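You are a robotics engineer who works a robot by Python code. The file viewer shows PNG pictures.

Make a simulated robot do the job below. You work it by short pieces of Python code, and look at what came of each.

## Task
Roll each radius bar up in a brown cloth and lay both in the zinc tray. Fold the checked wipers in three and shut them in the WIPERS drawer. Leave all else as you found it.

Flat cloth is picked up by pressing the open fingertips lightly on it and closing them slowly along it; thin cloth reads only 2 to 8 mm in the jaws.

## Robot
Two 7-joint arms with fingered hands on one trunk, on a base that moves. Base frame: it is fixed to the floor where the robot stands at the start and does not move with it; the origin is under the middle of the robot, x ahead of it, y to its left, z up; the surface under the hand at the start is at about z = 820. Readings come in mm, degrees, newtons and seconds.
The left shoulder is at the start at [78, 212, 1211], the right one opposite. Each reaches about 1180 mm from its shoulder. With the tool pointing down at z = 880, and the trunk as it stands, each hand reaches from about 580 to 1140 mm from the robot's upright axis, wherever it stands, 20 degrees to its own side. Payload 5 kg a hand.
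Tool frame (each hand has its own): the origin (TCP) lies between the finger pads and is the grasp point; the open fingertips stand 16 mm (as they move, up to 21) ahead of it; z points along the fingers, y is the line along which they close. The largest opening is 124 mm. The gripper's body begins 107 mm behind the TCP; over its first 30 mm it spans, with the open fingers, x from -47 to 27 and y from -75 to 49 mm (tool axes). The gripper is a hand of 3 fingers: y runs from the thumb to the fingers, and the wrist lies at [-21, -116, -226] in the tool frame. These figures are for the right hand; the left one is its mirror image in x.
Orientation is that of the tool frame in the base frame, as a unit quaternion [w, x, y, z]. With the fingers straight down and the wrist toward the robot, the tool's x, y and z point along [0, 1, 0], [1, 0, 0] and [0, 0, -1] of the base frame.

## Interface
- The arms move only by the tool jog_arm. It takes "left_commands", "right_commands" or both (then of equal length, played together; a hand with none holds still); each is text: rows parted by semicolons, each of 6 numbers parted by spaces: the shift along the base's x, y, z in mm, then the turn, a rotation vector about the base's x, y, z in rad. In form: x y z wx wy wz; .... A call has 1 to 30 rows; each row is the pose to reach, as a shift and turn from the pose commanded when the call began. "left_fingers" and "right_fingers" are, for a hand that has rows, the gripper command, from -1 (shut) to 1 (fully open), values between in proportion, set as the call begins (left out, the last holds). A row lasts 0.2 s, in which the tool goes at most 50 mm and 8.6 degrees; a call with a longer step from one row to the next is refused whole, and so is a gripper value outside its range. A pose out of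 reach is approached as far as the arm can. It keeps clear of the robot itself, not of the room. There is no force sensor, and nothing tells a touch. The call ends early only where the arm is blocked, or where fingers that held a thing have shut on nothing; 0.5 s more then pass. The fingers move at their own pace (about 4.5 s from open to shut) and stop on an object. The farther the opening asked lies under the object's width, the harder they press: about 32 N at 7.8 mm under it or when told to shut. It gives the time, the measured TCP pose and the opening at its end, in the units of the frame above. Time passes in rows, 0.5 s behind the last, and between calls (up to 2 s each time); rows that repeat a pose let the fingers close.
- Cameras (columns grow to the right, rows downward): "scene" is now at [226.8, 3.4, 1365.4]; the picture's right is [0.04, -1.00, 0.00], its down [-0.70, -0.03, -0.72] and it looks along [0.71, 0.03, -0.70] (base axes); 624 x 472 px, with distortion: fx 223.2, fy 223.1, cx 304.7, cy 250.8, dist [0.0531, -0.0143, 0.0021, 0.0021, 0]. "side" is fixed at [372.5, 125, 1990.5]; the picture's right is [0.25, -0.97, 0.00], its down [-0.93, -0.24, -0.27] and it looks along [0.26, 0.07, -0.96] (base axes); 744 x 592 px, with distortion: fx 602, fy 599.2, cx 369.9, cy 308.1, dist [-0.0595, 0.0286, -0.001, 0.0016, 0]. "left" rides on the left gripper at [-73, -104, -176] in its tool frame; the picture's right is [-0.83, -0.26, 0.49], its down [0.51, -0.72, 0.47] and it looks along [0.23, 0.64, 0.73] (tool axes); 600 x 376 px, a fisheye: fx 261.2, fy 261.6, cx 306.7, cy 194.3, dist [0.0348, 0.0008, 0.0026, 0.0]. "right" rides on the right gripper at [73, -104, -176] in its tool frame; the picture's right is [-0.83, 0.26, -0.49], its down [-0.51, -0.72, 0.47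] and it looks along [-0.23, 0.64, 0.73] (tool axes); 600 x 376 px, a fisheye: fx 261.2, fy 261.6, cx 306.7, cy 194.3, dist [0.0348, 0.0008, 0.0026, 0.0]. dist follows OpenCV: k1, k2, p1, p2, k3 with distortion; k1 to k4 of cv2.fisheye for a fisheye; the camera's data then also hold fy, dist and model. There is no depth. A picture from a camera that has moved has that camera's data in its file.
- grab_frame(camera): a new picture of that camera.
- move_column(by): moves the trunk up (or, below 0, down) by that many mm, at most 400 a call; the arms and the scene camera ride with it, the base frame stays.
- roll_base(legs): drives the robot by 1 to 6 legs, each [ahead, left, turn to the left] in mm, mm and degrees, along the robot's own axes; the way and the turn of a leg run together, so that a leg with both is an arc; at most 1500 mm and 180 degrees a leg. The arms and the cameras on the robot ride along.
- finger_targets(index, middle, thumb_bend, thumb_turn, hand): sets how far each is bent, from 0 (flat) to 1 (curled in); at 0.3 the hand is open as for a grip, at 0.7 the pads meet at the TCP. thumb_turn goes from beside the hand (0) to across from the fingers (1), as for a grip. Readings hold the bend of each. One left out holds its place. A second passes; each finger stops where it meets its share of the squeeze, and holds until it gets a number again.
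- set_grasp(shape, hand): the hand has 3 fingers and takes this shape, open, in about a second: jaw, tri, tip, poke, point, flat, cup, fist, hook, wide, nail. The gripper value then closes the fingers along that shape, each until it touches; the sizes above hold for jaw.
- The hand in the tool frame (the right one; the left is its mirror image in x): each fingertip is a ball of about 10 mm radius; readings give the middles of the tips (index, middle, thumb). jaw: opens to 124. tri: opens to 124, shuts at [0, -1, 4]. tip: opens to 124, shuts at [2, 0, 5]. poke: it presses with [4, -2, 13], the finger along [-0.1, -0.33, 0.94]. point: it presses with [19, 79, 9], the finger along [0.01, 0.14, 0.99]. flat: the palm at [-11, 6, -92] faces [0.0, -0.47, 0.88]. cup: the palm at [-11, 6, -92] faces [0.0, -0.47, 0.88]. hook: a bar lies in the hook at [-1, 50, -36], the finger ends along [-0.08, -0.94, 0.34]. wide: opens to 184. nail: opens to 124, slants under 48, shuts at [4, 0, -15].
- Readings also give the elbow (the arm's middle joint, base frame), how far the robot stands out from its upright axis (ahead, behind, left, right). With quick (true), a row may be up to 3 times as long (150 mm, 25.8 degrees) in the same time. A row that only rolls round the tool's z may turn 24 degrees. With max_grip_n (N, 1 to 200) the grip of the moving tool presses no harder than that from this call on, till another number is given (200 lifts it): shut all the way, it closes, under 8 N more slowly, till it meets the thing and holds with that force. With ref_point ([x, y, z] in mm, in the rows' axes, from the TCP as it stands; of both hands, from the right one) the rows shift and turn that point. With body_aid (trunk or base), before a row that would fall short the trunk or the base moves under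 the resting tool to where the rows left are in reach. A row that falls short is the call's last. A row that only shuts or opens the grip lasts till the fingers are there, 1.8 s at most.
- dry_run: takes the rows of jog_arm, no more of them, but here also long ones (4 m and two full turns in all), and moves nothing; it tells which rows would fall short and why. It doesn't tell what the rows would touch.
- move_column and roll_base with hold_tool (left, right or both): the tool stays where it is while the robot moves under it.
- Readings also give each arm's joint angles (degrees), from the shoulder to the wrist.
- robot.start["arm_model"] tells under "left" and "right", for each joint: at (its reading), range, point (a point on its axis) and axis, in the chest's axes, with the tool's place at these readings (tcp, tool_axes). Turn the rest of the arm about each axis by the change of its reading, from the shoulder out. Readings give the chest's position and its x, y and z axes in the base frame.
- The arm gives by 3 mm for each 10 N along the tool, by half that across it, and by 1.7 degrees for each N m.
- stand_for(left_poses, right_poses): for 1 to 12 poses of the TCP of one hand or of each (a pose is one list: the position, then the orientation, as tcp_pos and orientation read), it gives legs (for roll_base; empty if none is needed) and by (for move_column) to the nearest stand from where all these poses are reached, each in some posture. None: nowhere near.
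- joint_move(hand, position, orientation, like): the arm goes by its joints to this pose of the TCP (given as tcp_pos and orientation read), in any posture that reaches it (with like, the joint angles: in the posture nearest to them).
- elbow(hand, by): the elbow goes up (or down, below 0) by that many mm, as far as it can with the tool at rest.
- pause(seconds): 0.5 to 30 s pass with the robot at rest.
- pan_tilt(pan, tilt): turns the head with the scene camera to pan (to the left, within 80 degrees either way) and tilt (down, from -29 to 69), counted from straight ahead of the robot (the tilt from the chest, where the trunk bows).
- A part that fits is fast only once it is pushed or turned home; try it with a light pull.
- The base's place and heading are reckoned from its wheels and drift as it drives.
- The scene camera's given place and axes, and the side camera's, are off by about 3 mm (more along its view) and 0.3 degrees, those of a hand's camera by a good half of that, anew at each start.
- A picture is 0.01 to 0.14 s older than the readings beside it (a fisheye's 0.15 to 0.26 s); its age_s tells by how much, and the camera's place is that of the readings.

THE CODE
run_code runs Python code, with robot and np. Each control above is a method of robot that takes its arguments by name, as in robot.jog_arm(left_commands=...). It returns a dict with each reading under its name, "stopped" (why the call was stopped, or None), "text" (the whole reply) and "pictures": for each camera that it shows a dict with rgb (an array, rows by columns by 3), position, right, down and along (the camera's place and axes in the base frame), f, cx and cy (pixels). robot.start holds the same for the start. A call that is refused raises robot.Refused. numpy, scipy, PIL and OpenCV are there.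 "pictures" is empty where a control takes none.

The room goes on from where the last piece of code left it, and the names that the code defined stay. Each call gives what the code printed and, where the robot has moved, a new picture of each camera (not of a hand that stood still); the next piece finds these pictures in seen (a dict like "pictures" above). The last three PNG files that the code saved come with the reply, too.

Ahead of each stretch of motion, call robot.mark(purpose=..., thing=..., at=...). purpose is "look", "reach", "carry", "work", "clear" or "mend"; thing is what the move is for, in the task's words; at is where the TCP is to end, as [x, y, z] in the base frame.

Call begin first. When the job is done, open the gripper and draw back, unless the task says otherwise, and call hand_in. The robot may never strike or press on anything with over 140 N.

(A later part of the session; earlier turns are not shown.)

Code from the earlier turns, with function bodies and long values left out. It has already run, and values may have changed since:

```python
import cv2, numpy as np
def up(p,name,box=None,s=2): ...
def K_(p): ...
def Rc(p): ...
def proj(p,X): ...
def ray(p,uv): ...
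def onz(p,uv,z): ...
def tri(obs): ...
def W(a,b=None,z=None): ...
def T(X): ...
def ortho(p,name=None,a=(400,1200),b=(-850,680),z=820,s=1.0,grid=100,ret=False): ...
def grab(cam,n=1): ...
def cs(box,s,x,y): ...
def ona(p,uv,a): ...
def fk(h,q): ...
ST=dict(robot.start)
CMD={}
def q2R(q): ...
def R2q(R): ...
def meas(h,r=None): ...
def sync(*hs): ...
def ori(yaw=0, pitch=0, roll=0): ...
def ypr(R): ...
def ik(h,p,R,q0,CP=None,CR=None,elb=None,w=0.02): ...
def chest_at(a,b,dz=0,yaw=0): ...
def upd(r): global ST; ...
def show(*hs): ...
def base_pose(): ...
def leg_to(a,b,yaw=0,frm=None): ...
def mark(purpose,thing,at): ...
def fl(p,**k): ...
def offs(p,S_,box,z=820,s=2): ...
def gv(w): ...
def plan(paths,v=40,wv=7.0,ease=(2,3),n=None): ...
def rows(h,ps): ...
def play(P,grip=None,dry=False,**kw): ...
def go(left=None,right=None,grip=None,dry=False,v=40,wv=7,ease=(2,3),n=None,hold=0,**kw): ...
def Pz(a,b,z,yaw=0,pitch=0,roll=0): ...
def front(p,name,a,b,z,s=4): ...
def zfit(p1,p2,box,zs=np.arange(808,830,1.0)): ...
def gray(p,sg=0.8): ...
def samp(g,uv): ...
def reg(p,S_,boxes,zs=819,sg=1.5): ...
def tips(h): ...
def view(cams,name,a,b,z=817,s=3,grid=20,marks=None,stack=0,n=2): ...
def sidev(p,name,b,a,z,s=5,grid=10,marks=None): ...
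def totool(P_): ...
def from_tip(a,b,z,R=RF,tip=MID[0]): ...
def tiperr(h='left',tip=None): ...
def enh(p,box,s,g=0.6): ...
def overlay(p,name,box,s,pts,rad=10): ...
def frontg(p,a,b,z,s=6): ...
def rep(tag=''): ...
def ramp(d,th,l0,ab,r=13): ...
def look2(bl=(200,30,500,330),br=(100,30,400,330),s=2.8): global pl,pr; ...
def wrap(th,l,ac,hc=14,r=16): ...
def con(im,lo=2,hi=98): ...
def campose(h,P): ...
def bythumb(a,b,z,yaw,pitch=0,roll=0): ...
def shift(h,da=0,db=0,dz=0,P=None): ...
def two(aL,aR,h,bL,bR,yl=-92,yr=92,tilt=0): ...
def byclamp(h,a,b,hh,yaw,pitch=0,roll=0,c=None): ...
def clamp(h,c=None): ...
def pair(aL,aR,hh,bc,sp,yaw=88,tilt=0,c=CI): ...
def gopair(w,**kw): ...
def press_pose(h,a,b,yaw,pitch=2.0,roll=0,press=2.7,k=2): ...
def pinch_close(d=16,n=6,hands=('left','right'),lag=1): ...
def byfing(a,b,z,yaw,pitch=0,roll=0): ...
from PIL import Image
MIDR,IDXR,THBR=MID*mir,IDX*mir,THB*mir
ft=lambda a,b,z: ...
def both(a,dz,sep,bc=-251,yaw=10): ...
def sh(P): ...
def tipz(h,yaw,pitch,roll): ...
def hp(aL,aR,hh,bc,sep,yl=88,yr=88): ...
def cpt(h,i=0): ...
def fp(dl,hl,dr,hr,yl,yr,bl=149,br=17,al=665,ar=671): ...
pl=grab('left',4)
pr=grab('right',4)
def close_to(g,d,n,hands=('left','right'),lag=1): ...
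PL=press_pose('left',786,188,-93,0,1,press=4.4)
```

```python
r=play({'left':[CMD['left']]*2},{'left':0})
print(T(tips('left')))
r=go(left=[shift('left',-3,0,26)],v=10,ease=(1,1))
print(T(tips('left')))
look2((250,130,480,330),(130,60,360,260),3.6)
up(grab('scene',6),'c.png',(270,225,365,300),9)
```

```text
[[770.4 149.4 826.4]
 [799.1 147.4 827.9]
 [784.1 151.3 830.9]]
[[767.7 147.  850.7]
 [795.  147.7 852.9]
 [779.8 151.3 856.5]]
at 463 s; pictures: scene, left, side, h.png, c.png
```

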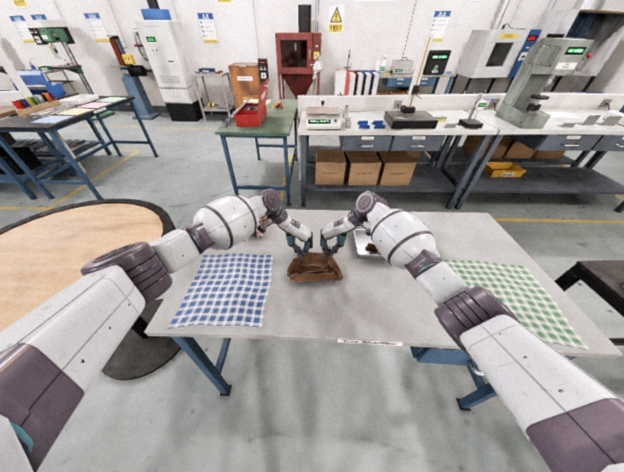

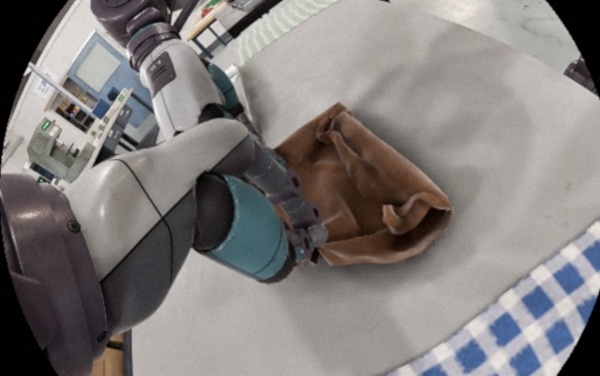

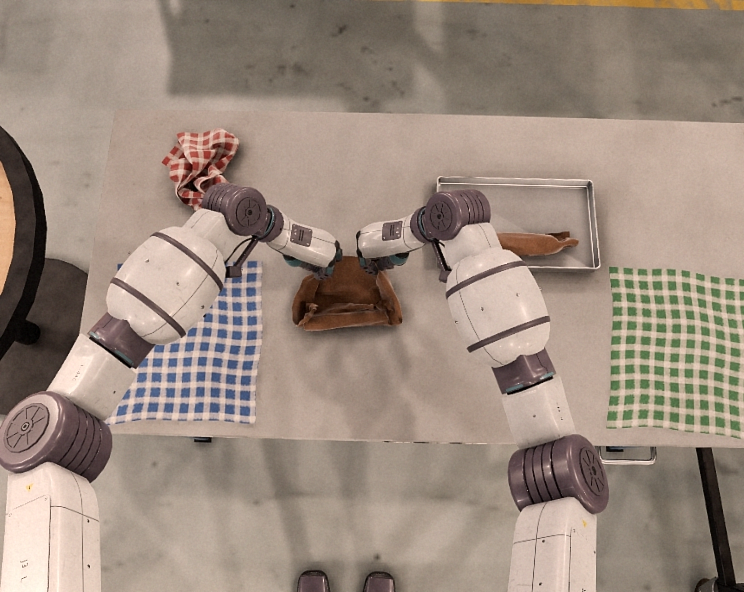

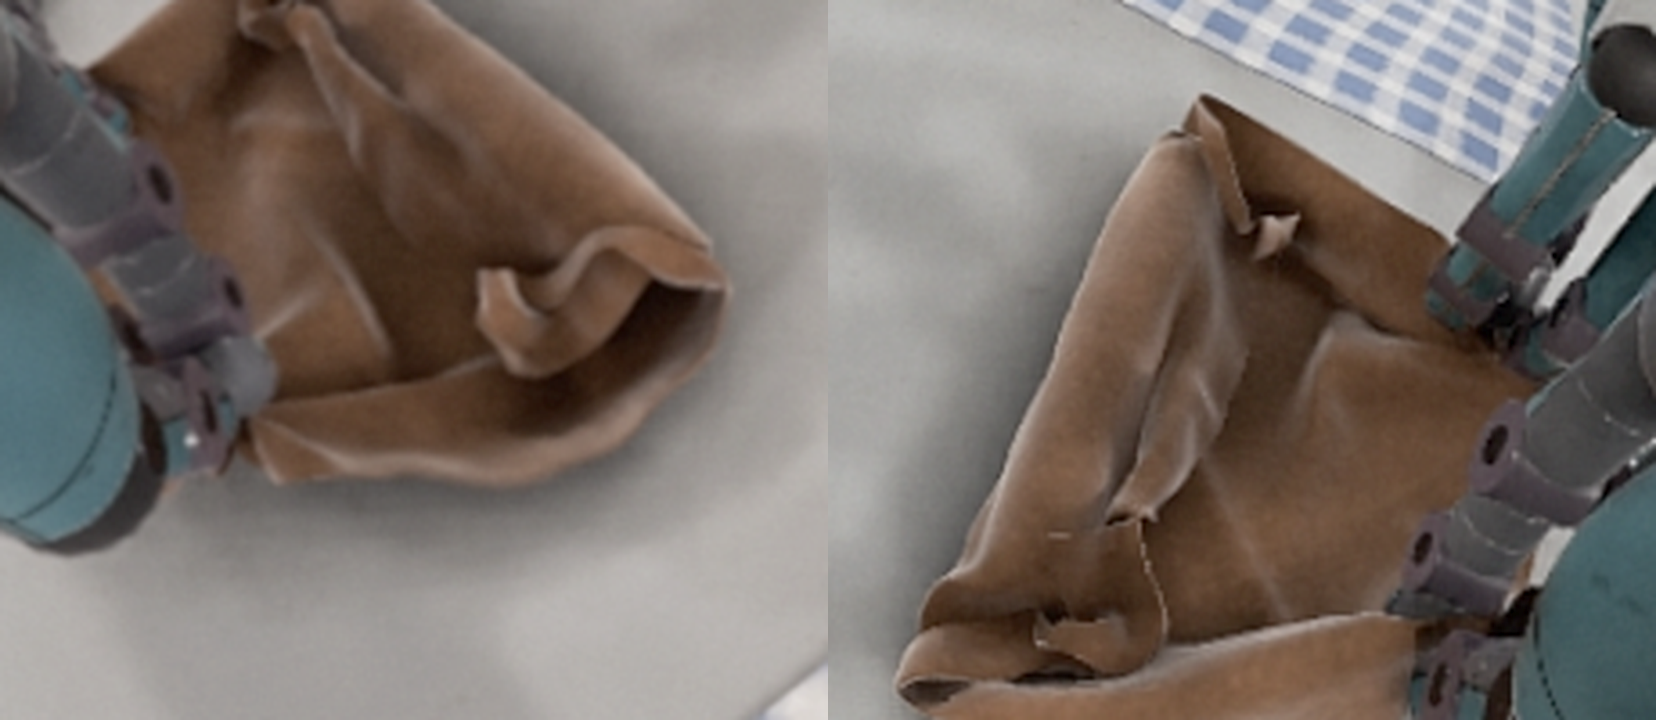

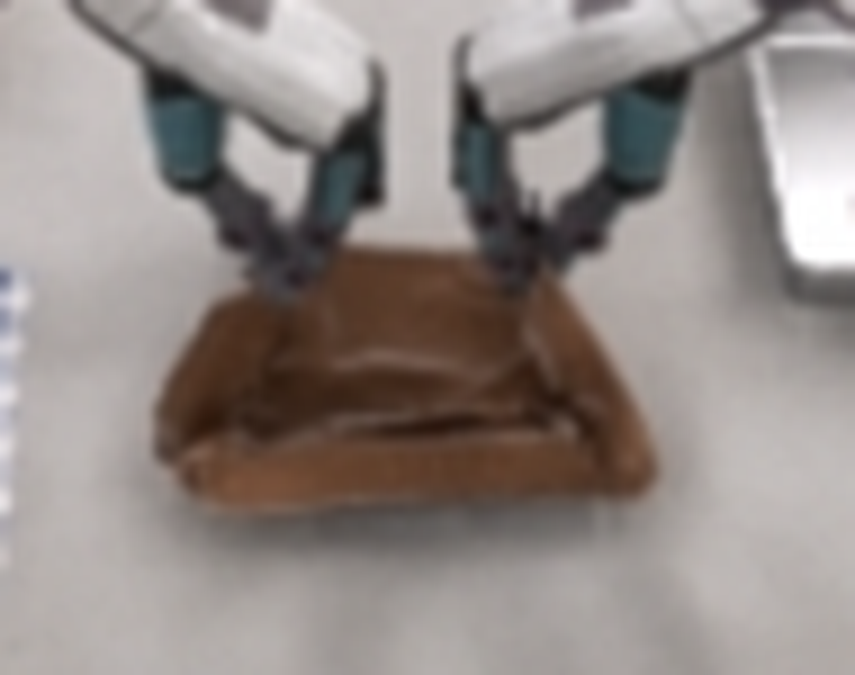

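```python
CC={'left':np.array([0,3.,2.5]),'right':cpt('right')}
print([T(meas(h)[0]+meas(h)[1]@CC[h]) for h in ('left','right')],CC)
def lp(dl,hl,dr,hr,bl,br,yl=88,yr=92,al=676,ar=696): return byclamp('left',al+dl,bl,hl,-yl,0,0,CC['left']),byclamp('right',ar+dr,br,hr,yr,0,0,CC['right'])
wp=[lp(92,50,88,48,157,22,90,87),lp(60,58,58,58,161,19,86,92),lp(20,58,20,58,162,18,83,96)]
r=gopair(wp,v=14,ease=(2,1))
look2((220,90,480,330),(120,90,380,330),3.3)
up(grab('scene',6),'c.png',(270,230,365,305),9)
```

```text
[array([780.3, 151.4, 852.7]), array([790.8,  30.8, 855. ])] {'left': array([0. , 3. , 2.5]), 'right': array([7.7, 4.9, 3.8])}
at 465 s; pictures: scene, right, left, side, h.png, c.png
```

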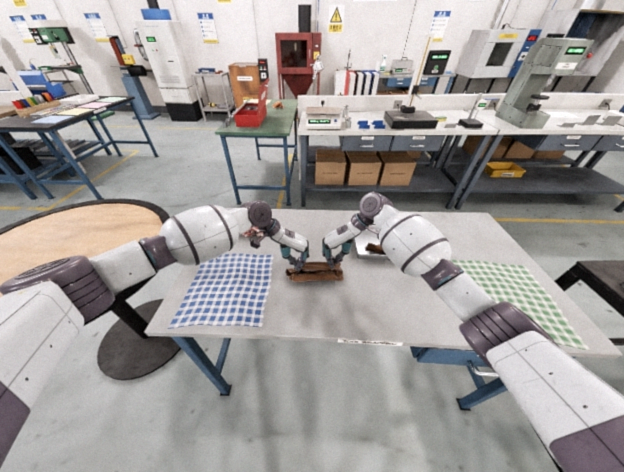

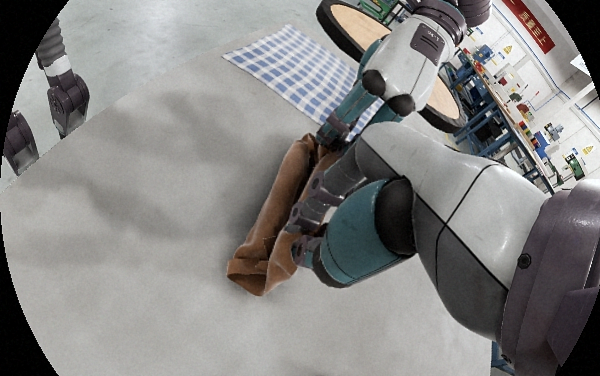

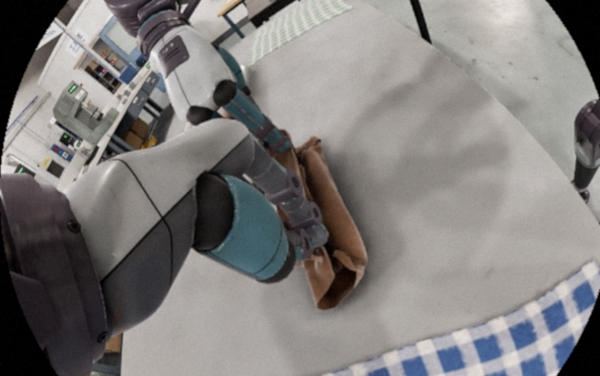

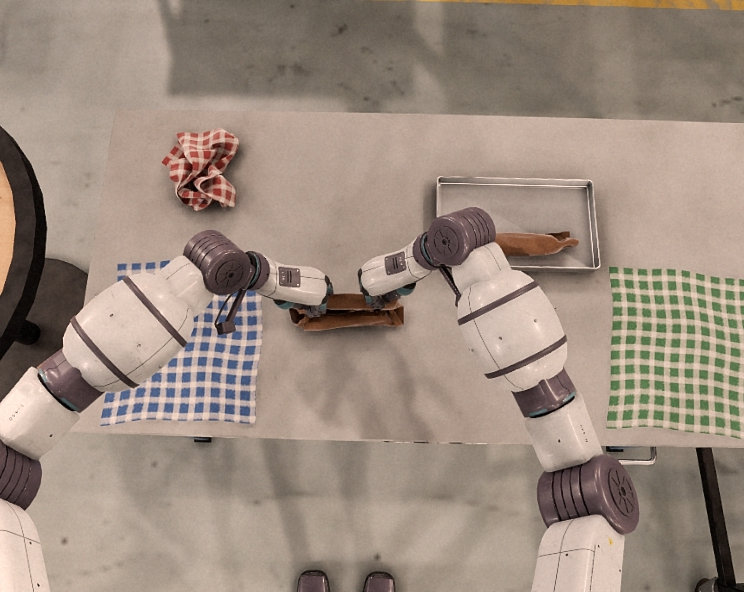

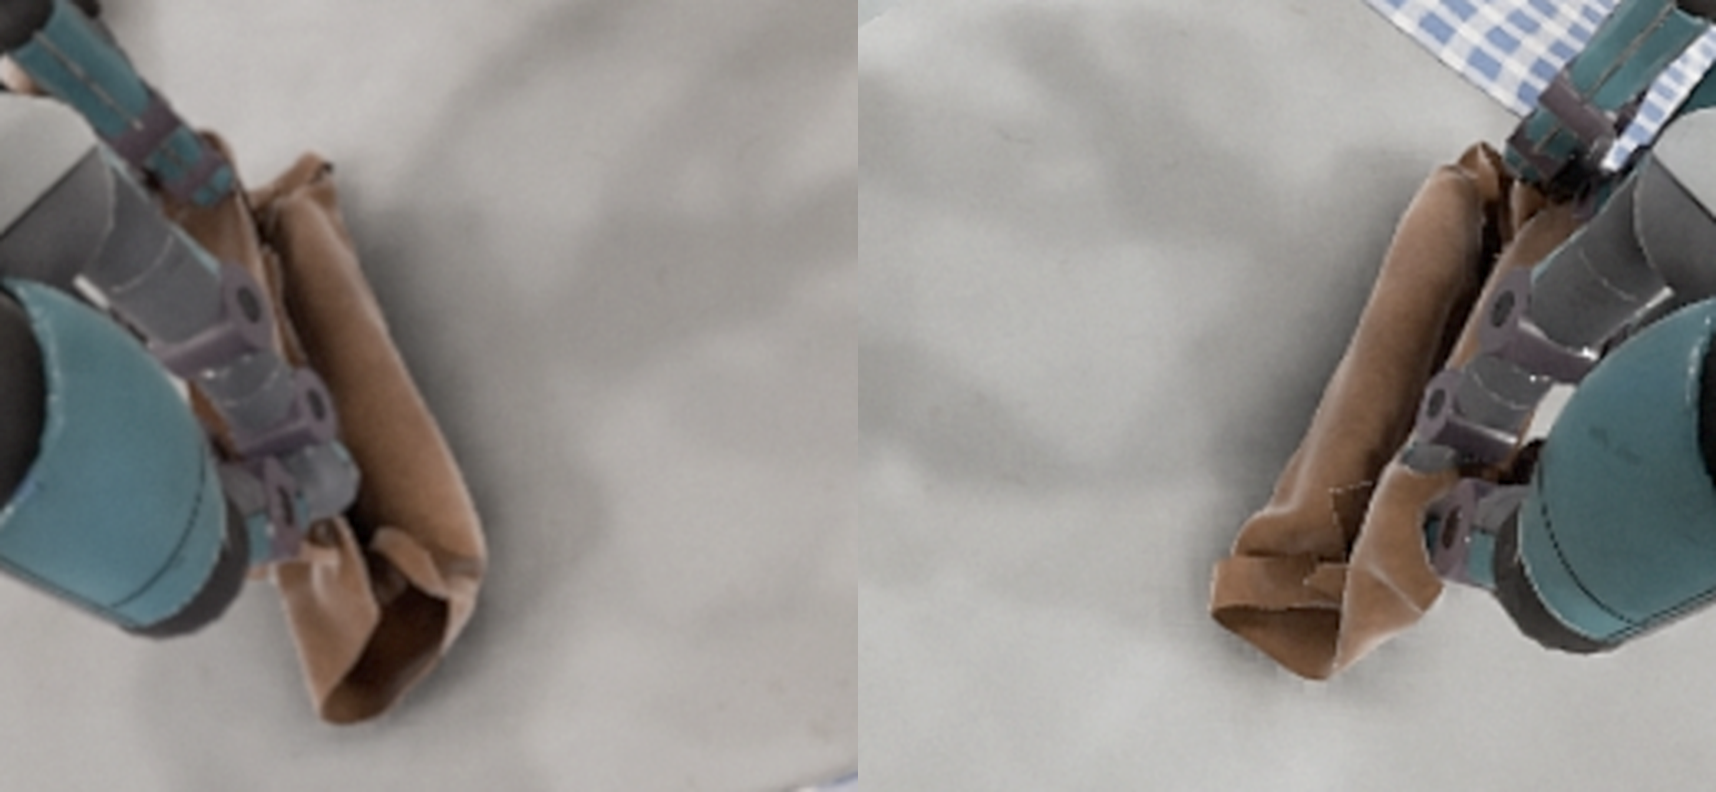

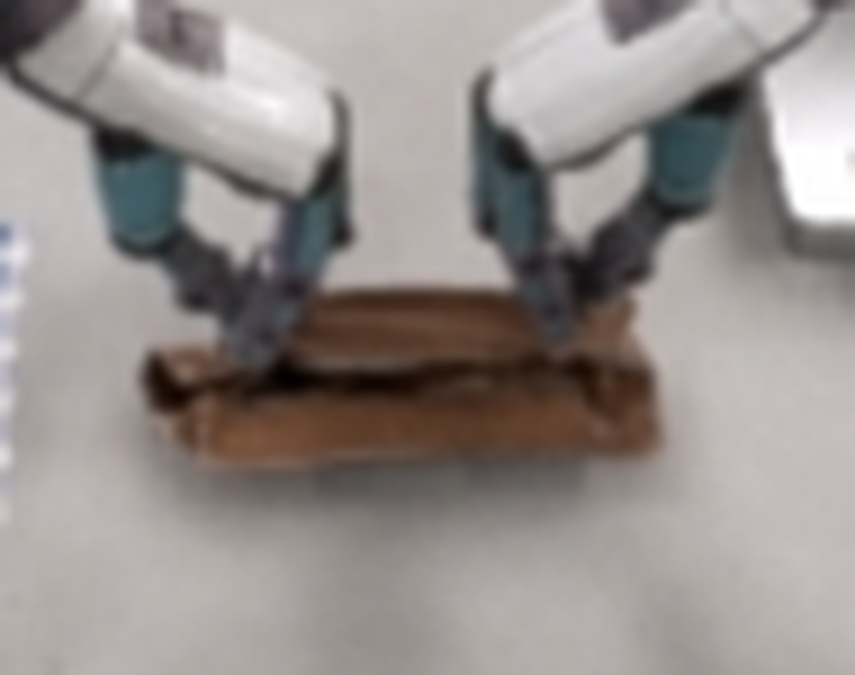

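```python
wp=[lp(-12,54,-12,54,162,18,83,96),lp(-40,38,-40,38,162,18,83,96),lp(-52,22,-52,22,161,17,83,96)]
r=gopair(wp,v=11,ease=(1,2))
print(T(tips('left')),T(tips('right')))
look2((200,90,460,350),(140,90,400,350),3.3)
view(['side'],'v.png',(580,760),(-60,260),z=832,s=3,n=5)
```

```text
[[613.5 157.2 837.9]
 [640.5 161.6 839. ]
 [624.5 160.3 843.9]] [[639.2  23.7 840.3]
 [667.9  11.6 847.3]
 [651.5  11.4 846.2]]
at 467 s; pictures: scene, right, left, side, h.png, v.png
```

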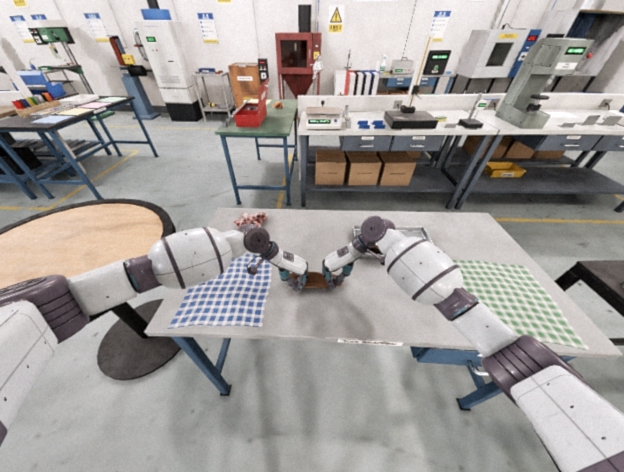

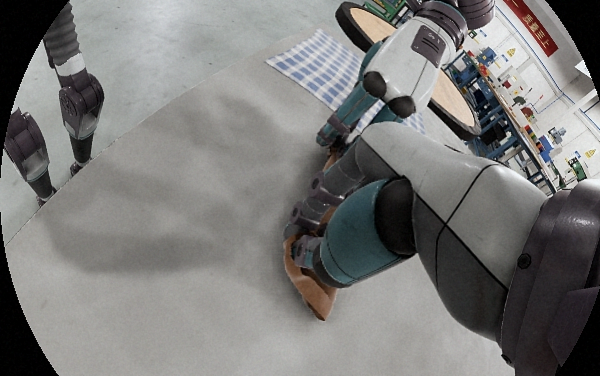

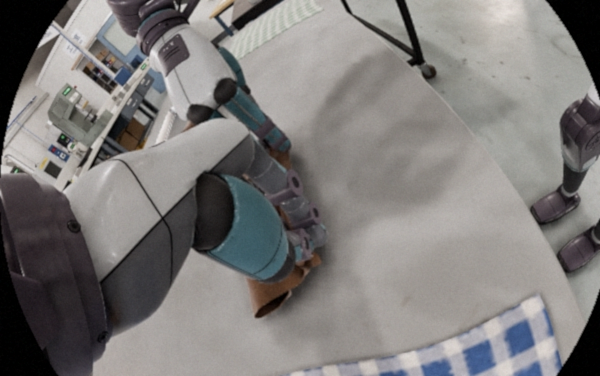

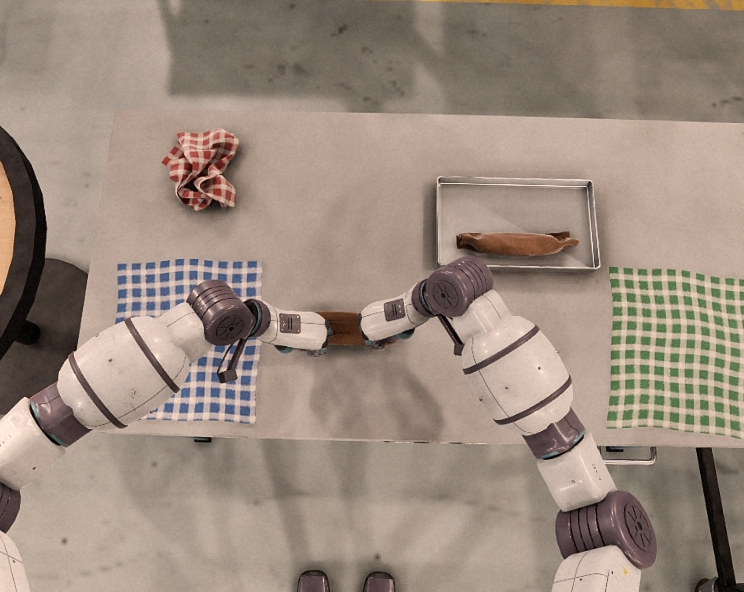

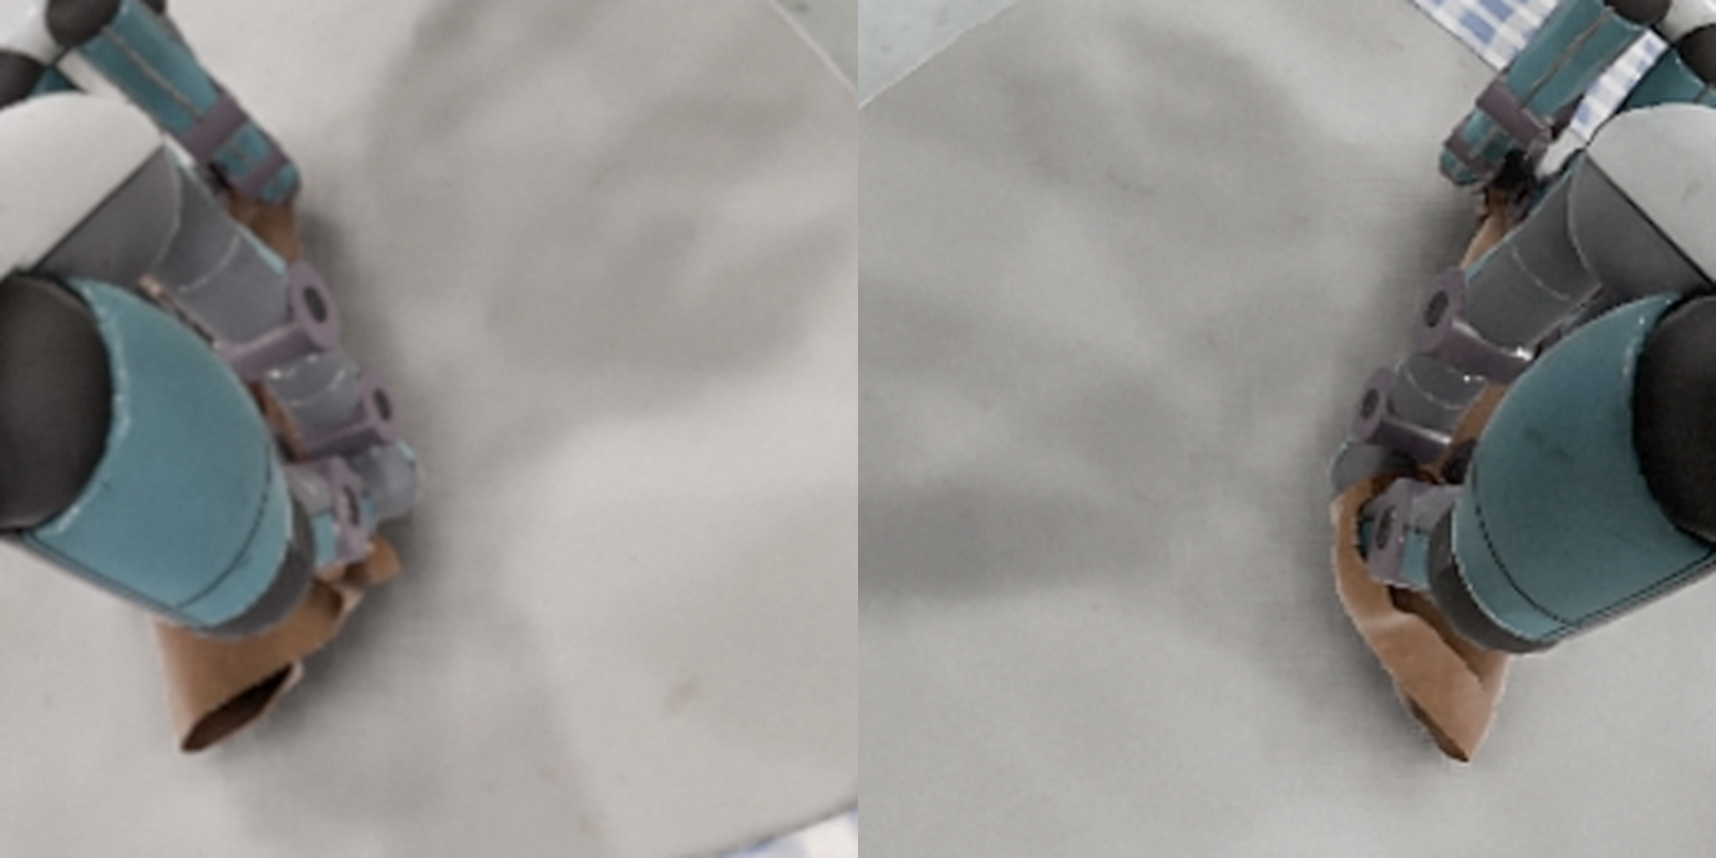

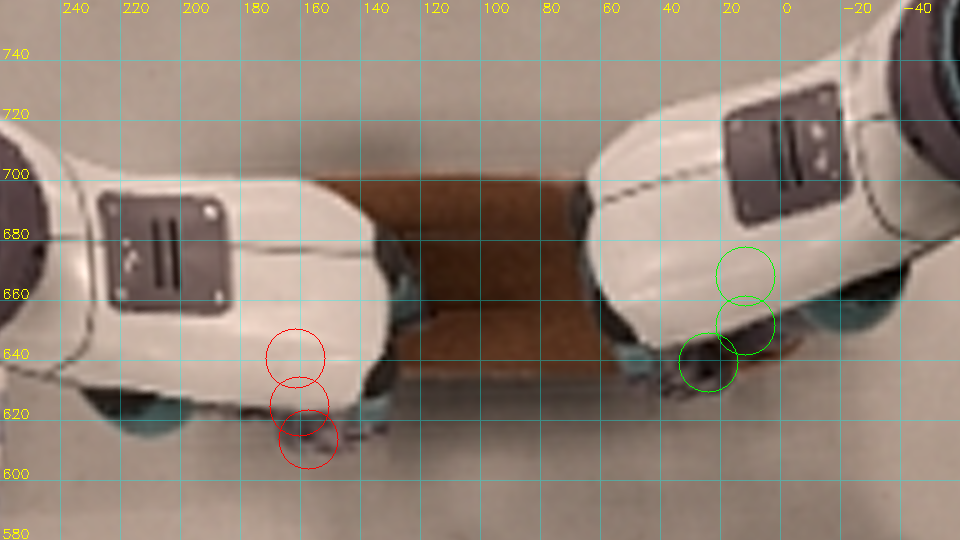

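```python
mark('clear','second radius bar in brown cloth',W(680,190,890))
P_={h:[shift(h,0,(8 if h=='left' else -8)*min(1,(i+1)/5),-2*min(1,(i+1)/3)) for i in range(7)] for h in ('left','right')}
r=play(P_,{'left':36,'right':36})
Lw=[shift('left',0,2,32),Pz(648,185,900,-50),Pz(675,192,895,-12)]
Rw=[shift('right',0,-2,32),Pz(665,-5,905,55),Pz(688,-8,900,14)]
r=go(left=Lw,right=Rw,v=24,wv=8,ease=(2,3))
pl=grab('left',4); pr=grab('right',4)
view([pl,pr],'v.png',(590,750),(-60,250),z=832,s=3,stack=0)
look2((230,60,560,330),(40,60,370,330),2.6)
```

```text
at 473 s; pictures: scene, right, left, side, v.png, h.png
```

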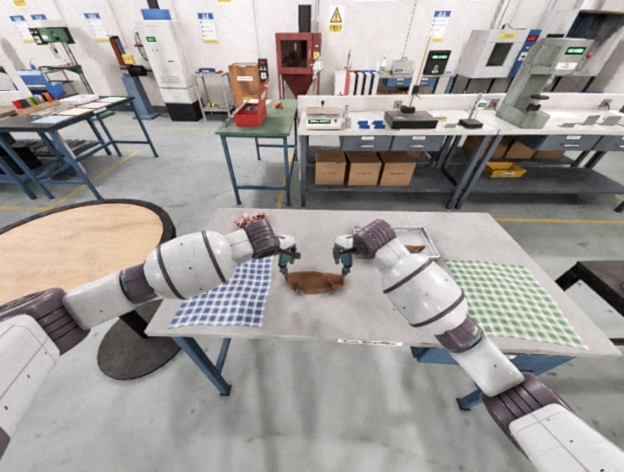

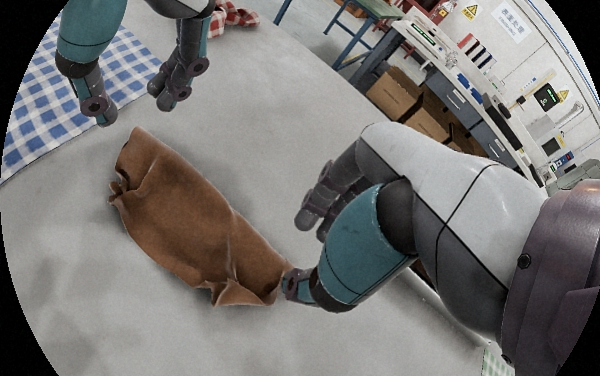

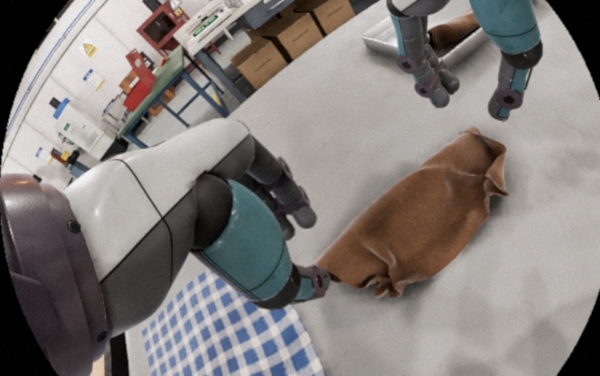

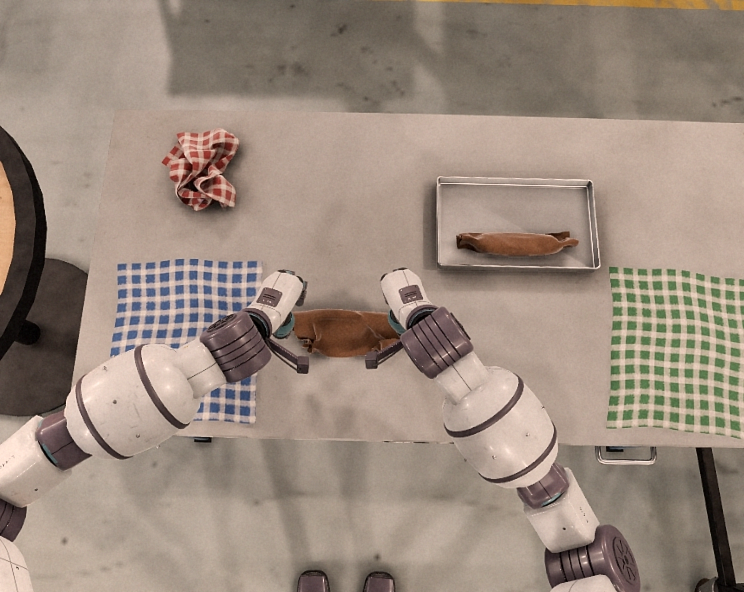

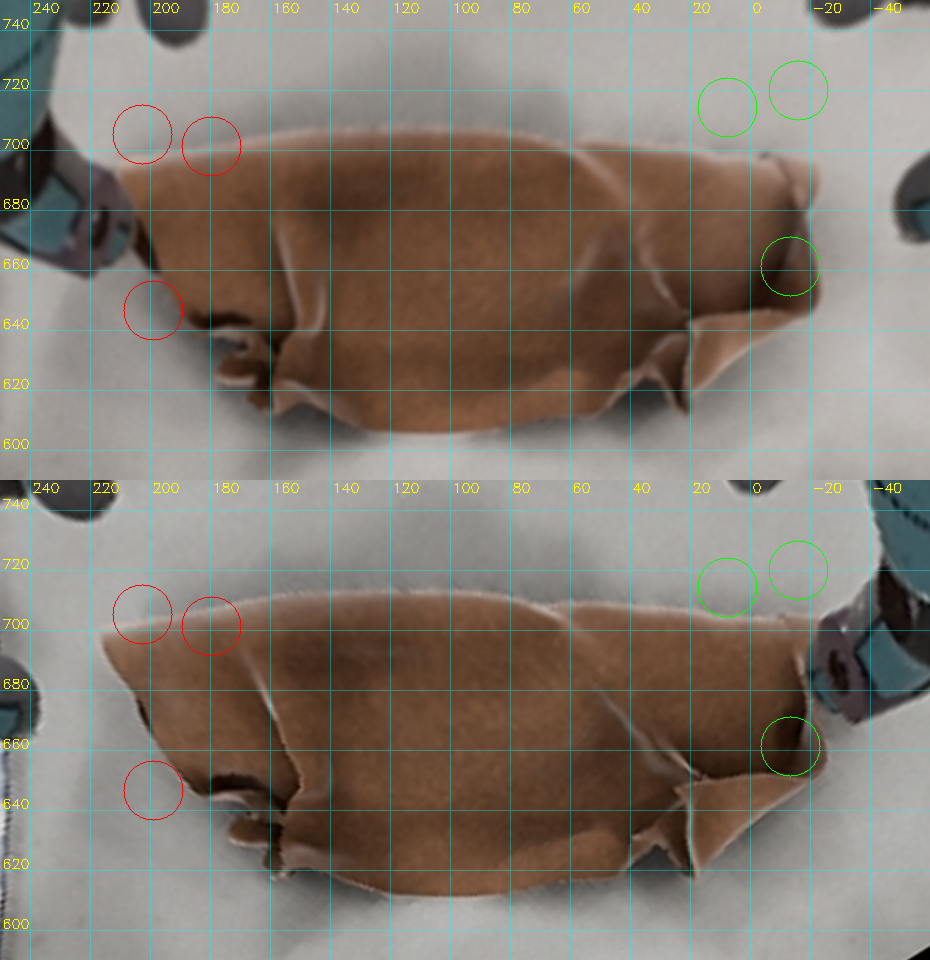

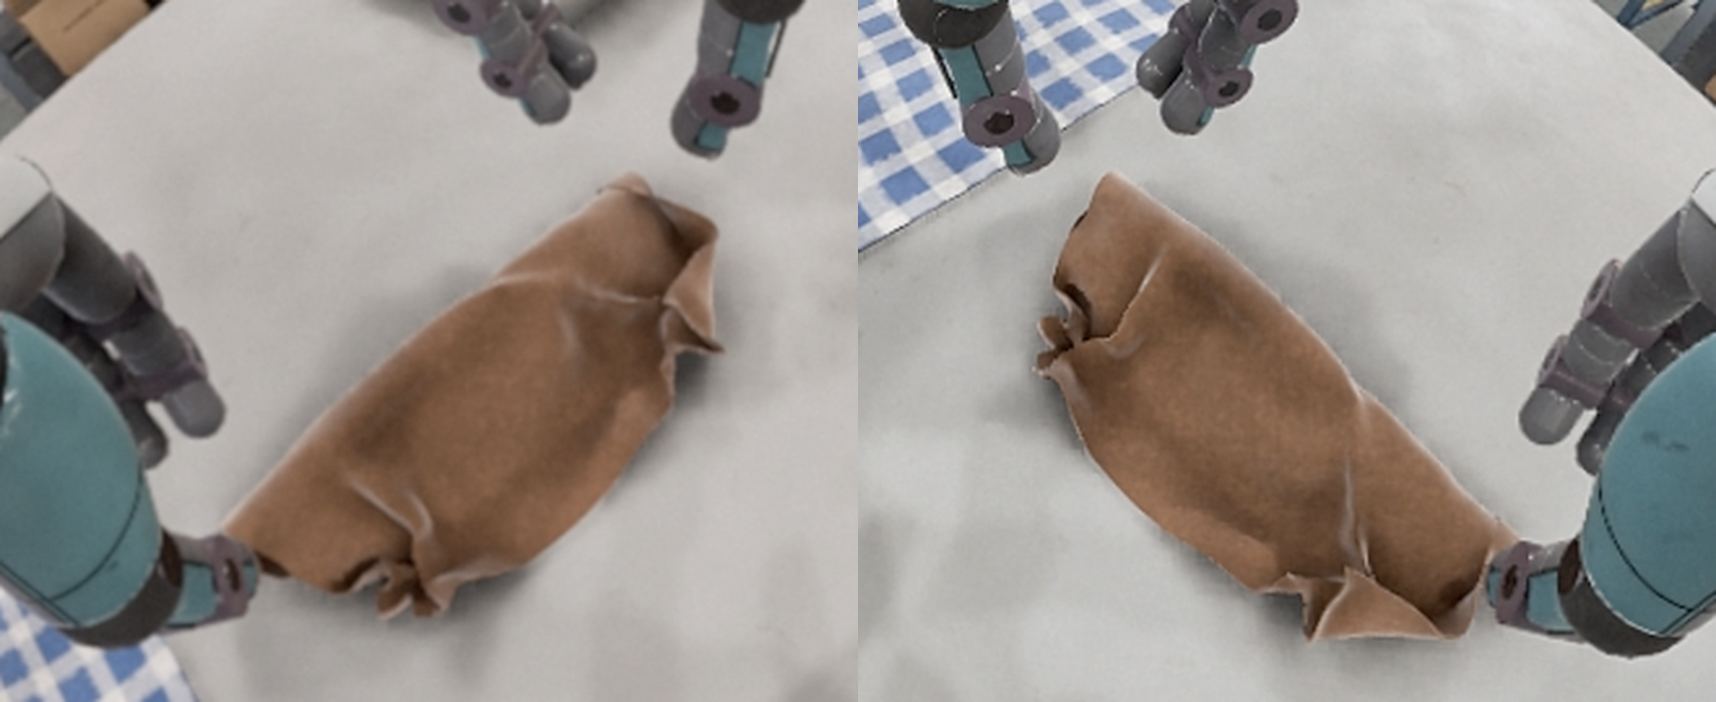

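```python
RFR=ori(3,29,20)
ft=lambda a,b,z:from_tip(a,b,z,RFR,MIDR[0])
r=upd(robot.set_grasp(shape='flat',hand='right'))
mark('reach','second radius bar in brown cloth',ft(704,97,862)[0])
Lw=[Pz(690,250,905,-22),Pz(705,285,905,-30)]
Rw=[ft(740,50,905),ft(704,97,864)]
go(left=Lw,right=Rw,dry=True)
r=go(left=Lw,right=Rw,v=35,wv=8,ease=(1,2))
show('right'); print(T(tips('right')))
pl=grab('left',3); pr=grab('right',3)
Image.fromarray(np.concatenate([enh(pl,(260,30,540,290),3,.8),enh(pr,(130,60,430,320),3,.8)],1)).save('h.png')
view(['side'],'v.png',(580,780),(-60,250),z=835,s=2.5,n=4)
```

```text
DRY 11 every row is in reach
left fingertips at the last pose, as now bent (base frame): [[648.0, 421.0, 900.0], [655.0, 444.0, 900.0], [596.0, 446.0, 902.0]]
right fingertips at the last pose, as now bent (base frame): [[643.0, 279.0, 869.0], [662.0, 257.0, 852.0], [578.0, 299.0, 885.0]]
right T [600.1 135.6 788.3] ypr [ 3. 29. 20.] err [ 0.4  0.9 -0.8] w 0.0 bend [0.0, 0.0, 0.7, 0.0] q [ 13.  12. -32. 108. -25. -40.  58.] elb [  27. -189.  869.]
[[689.9 126.6 873.8]
 [705.5  97.8 863.1]
 [631.3 156.2 884.5]]
at 476 s; pictures: scene, right, left, side, h.png, v.png
```

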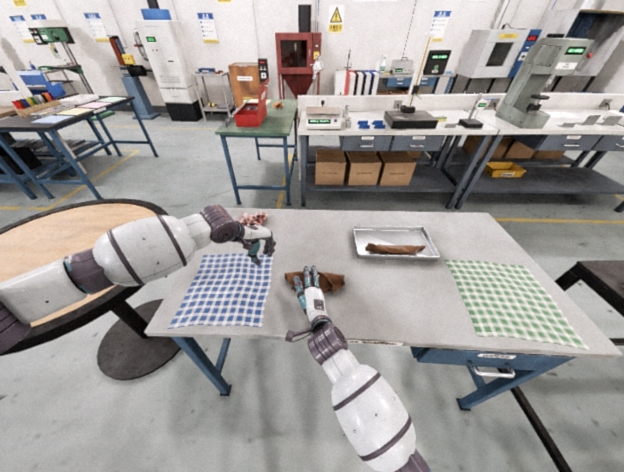

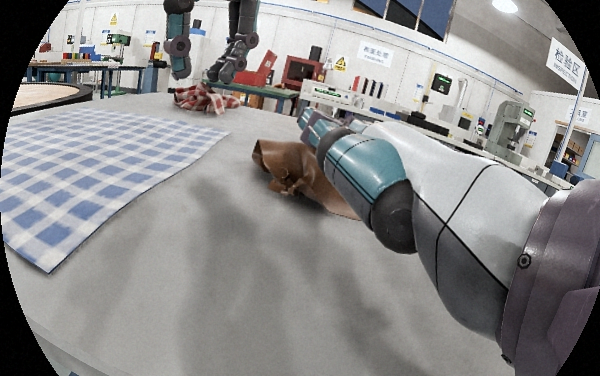

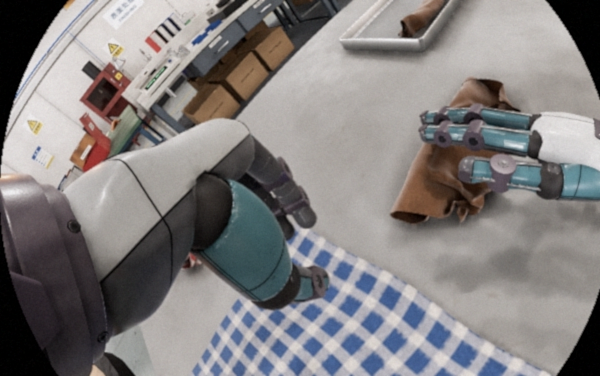

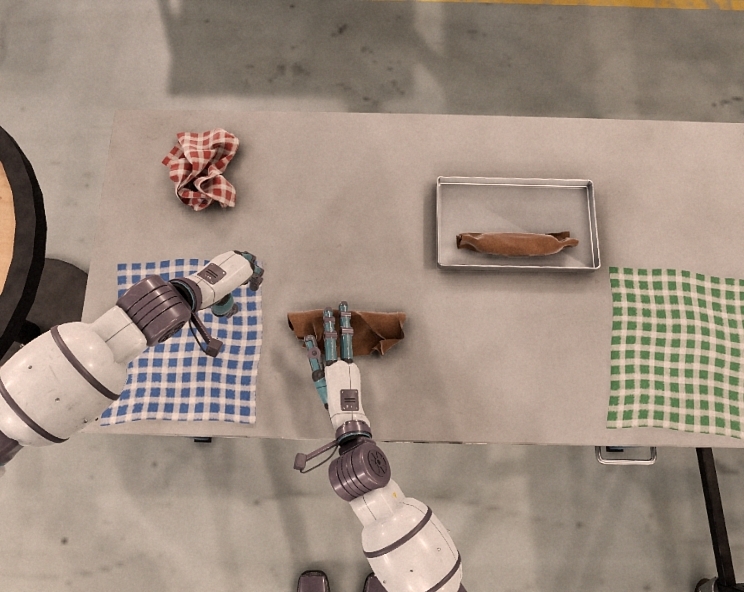

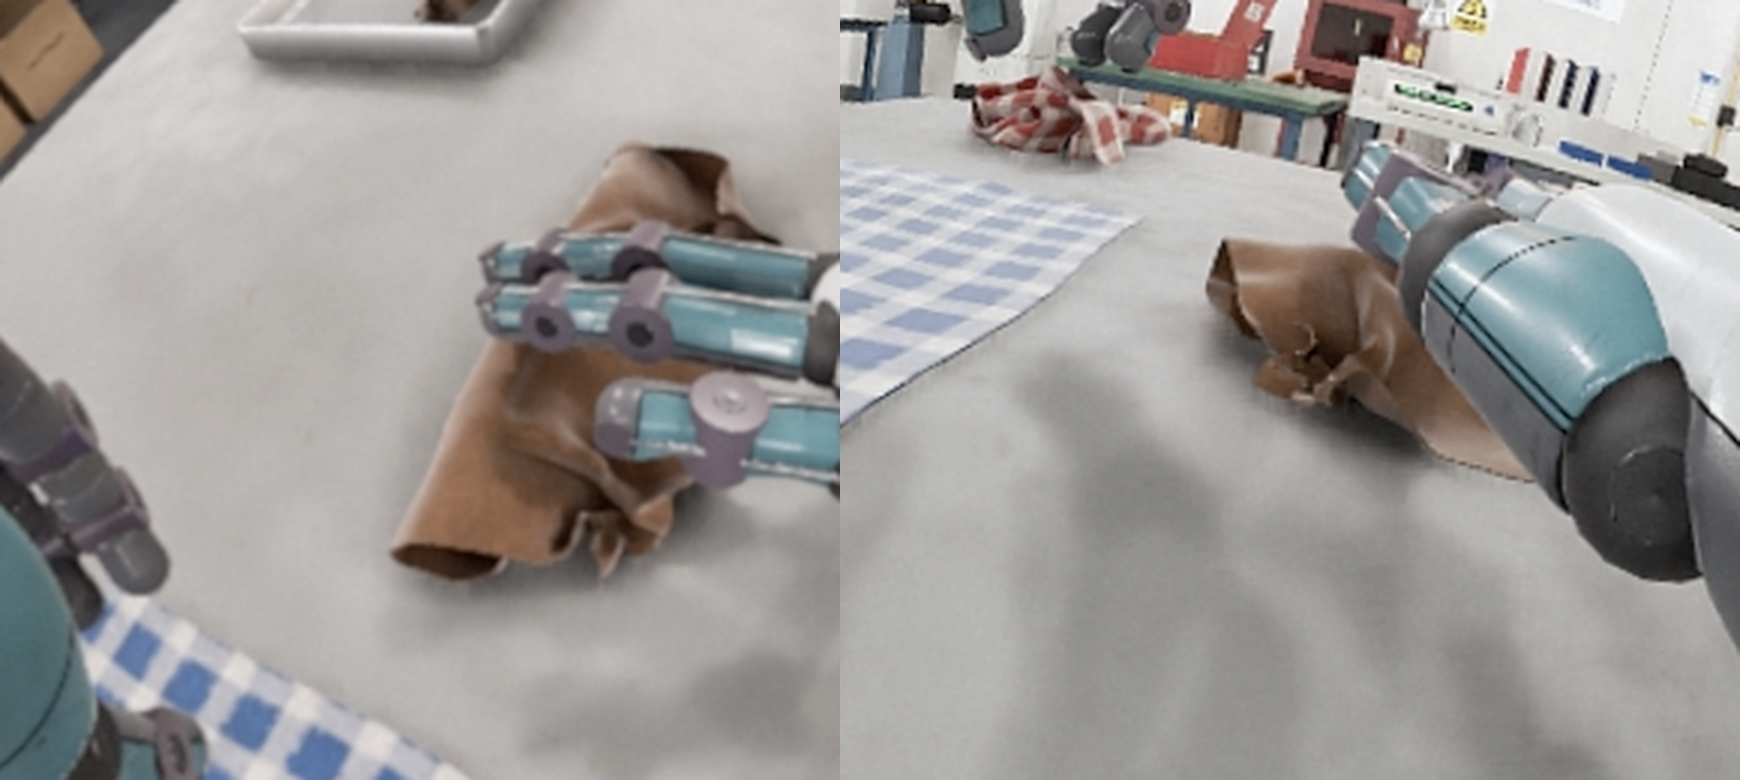

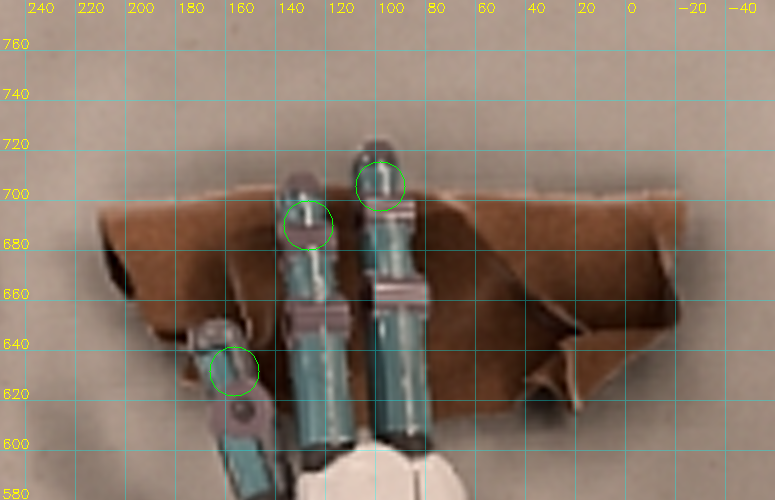

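```python
mark('work','roll second radius bar up in brown cloth',ft(785,101,839)[0])
r=go(right=[ft(703,97,844.5)],v=10,ease=(1,1))
print(tiperr('right',MIDR[0]),T(tips('right'))[1])
view(['side'],'v0.png',(580,780),(-60,250),z=835,s=2.5,n=4)
r=go(right=[ft(743,99,842),ft(783,101,839.5)],v=12,ease=(2,2))
print(tiperr('right',MIDR[0]),T(tips('right'))[1])
pl=grab('left',3); pr=grab('right',3)
Image.fromarray(np.concatenate([enh(pl,(260,30,540,290),3,.8),enh(pr,(130,60,430,320),3,.8)],1)).save('h.png')
view(['side'],'v.png',(600,800),(-60,250),z=835,s=2.5,n=4)
```

```text
(array([703.5,  97.6, 845.8]), array([0.5, 0.6, 1.3])) [705.3  98.  848.3]
(array([784.2, 101.9, 838.9]), array([ 1.2,  0.9, -0.6])) [784.2 101.8 837.8]
at 479 s; pictures: scene, right, side, v0.png, h.png, v.png
```

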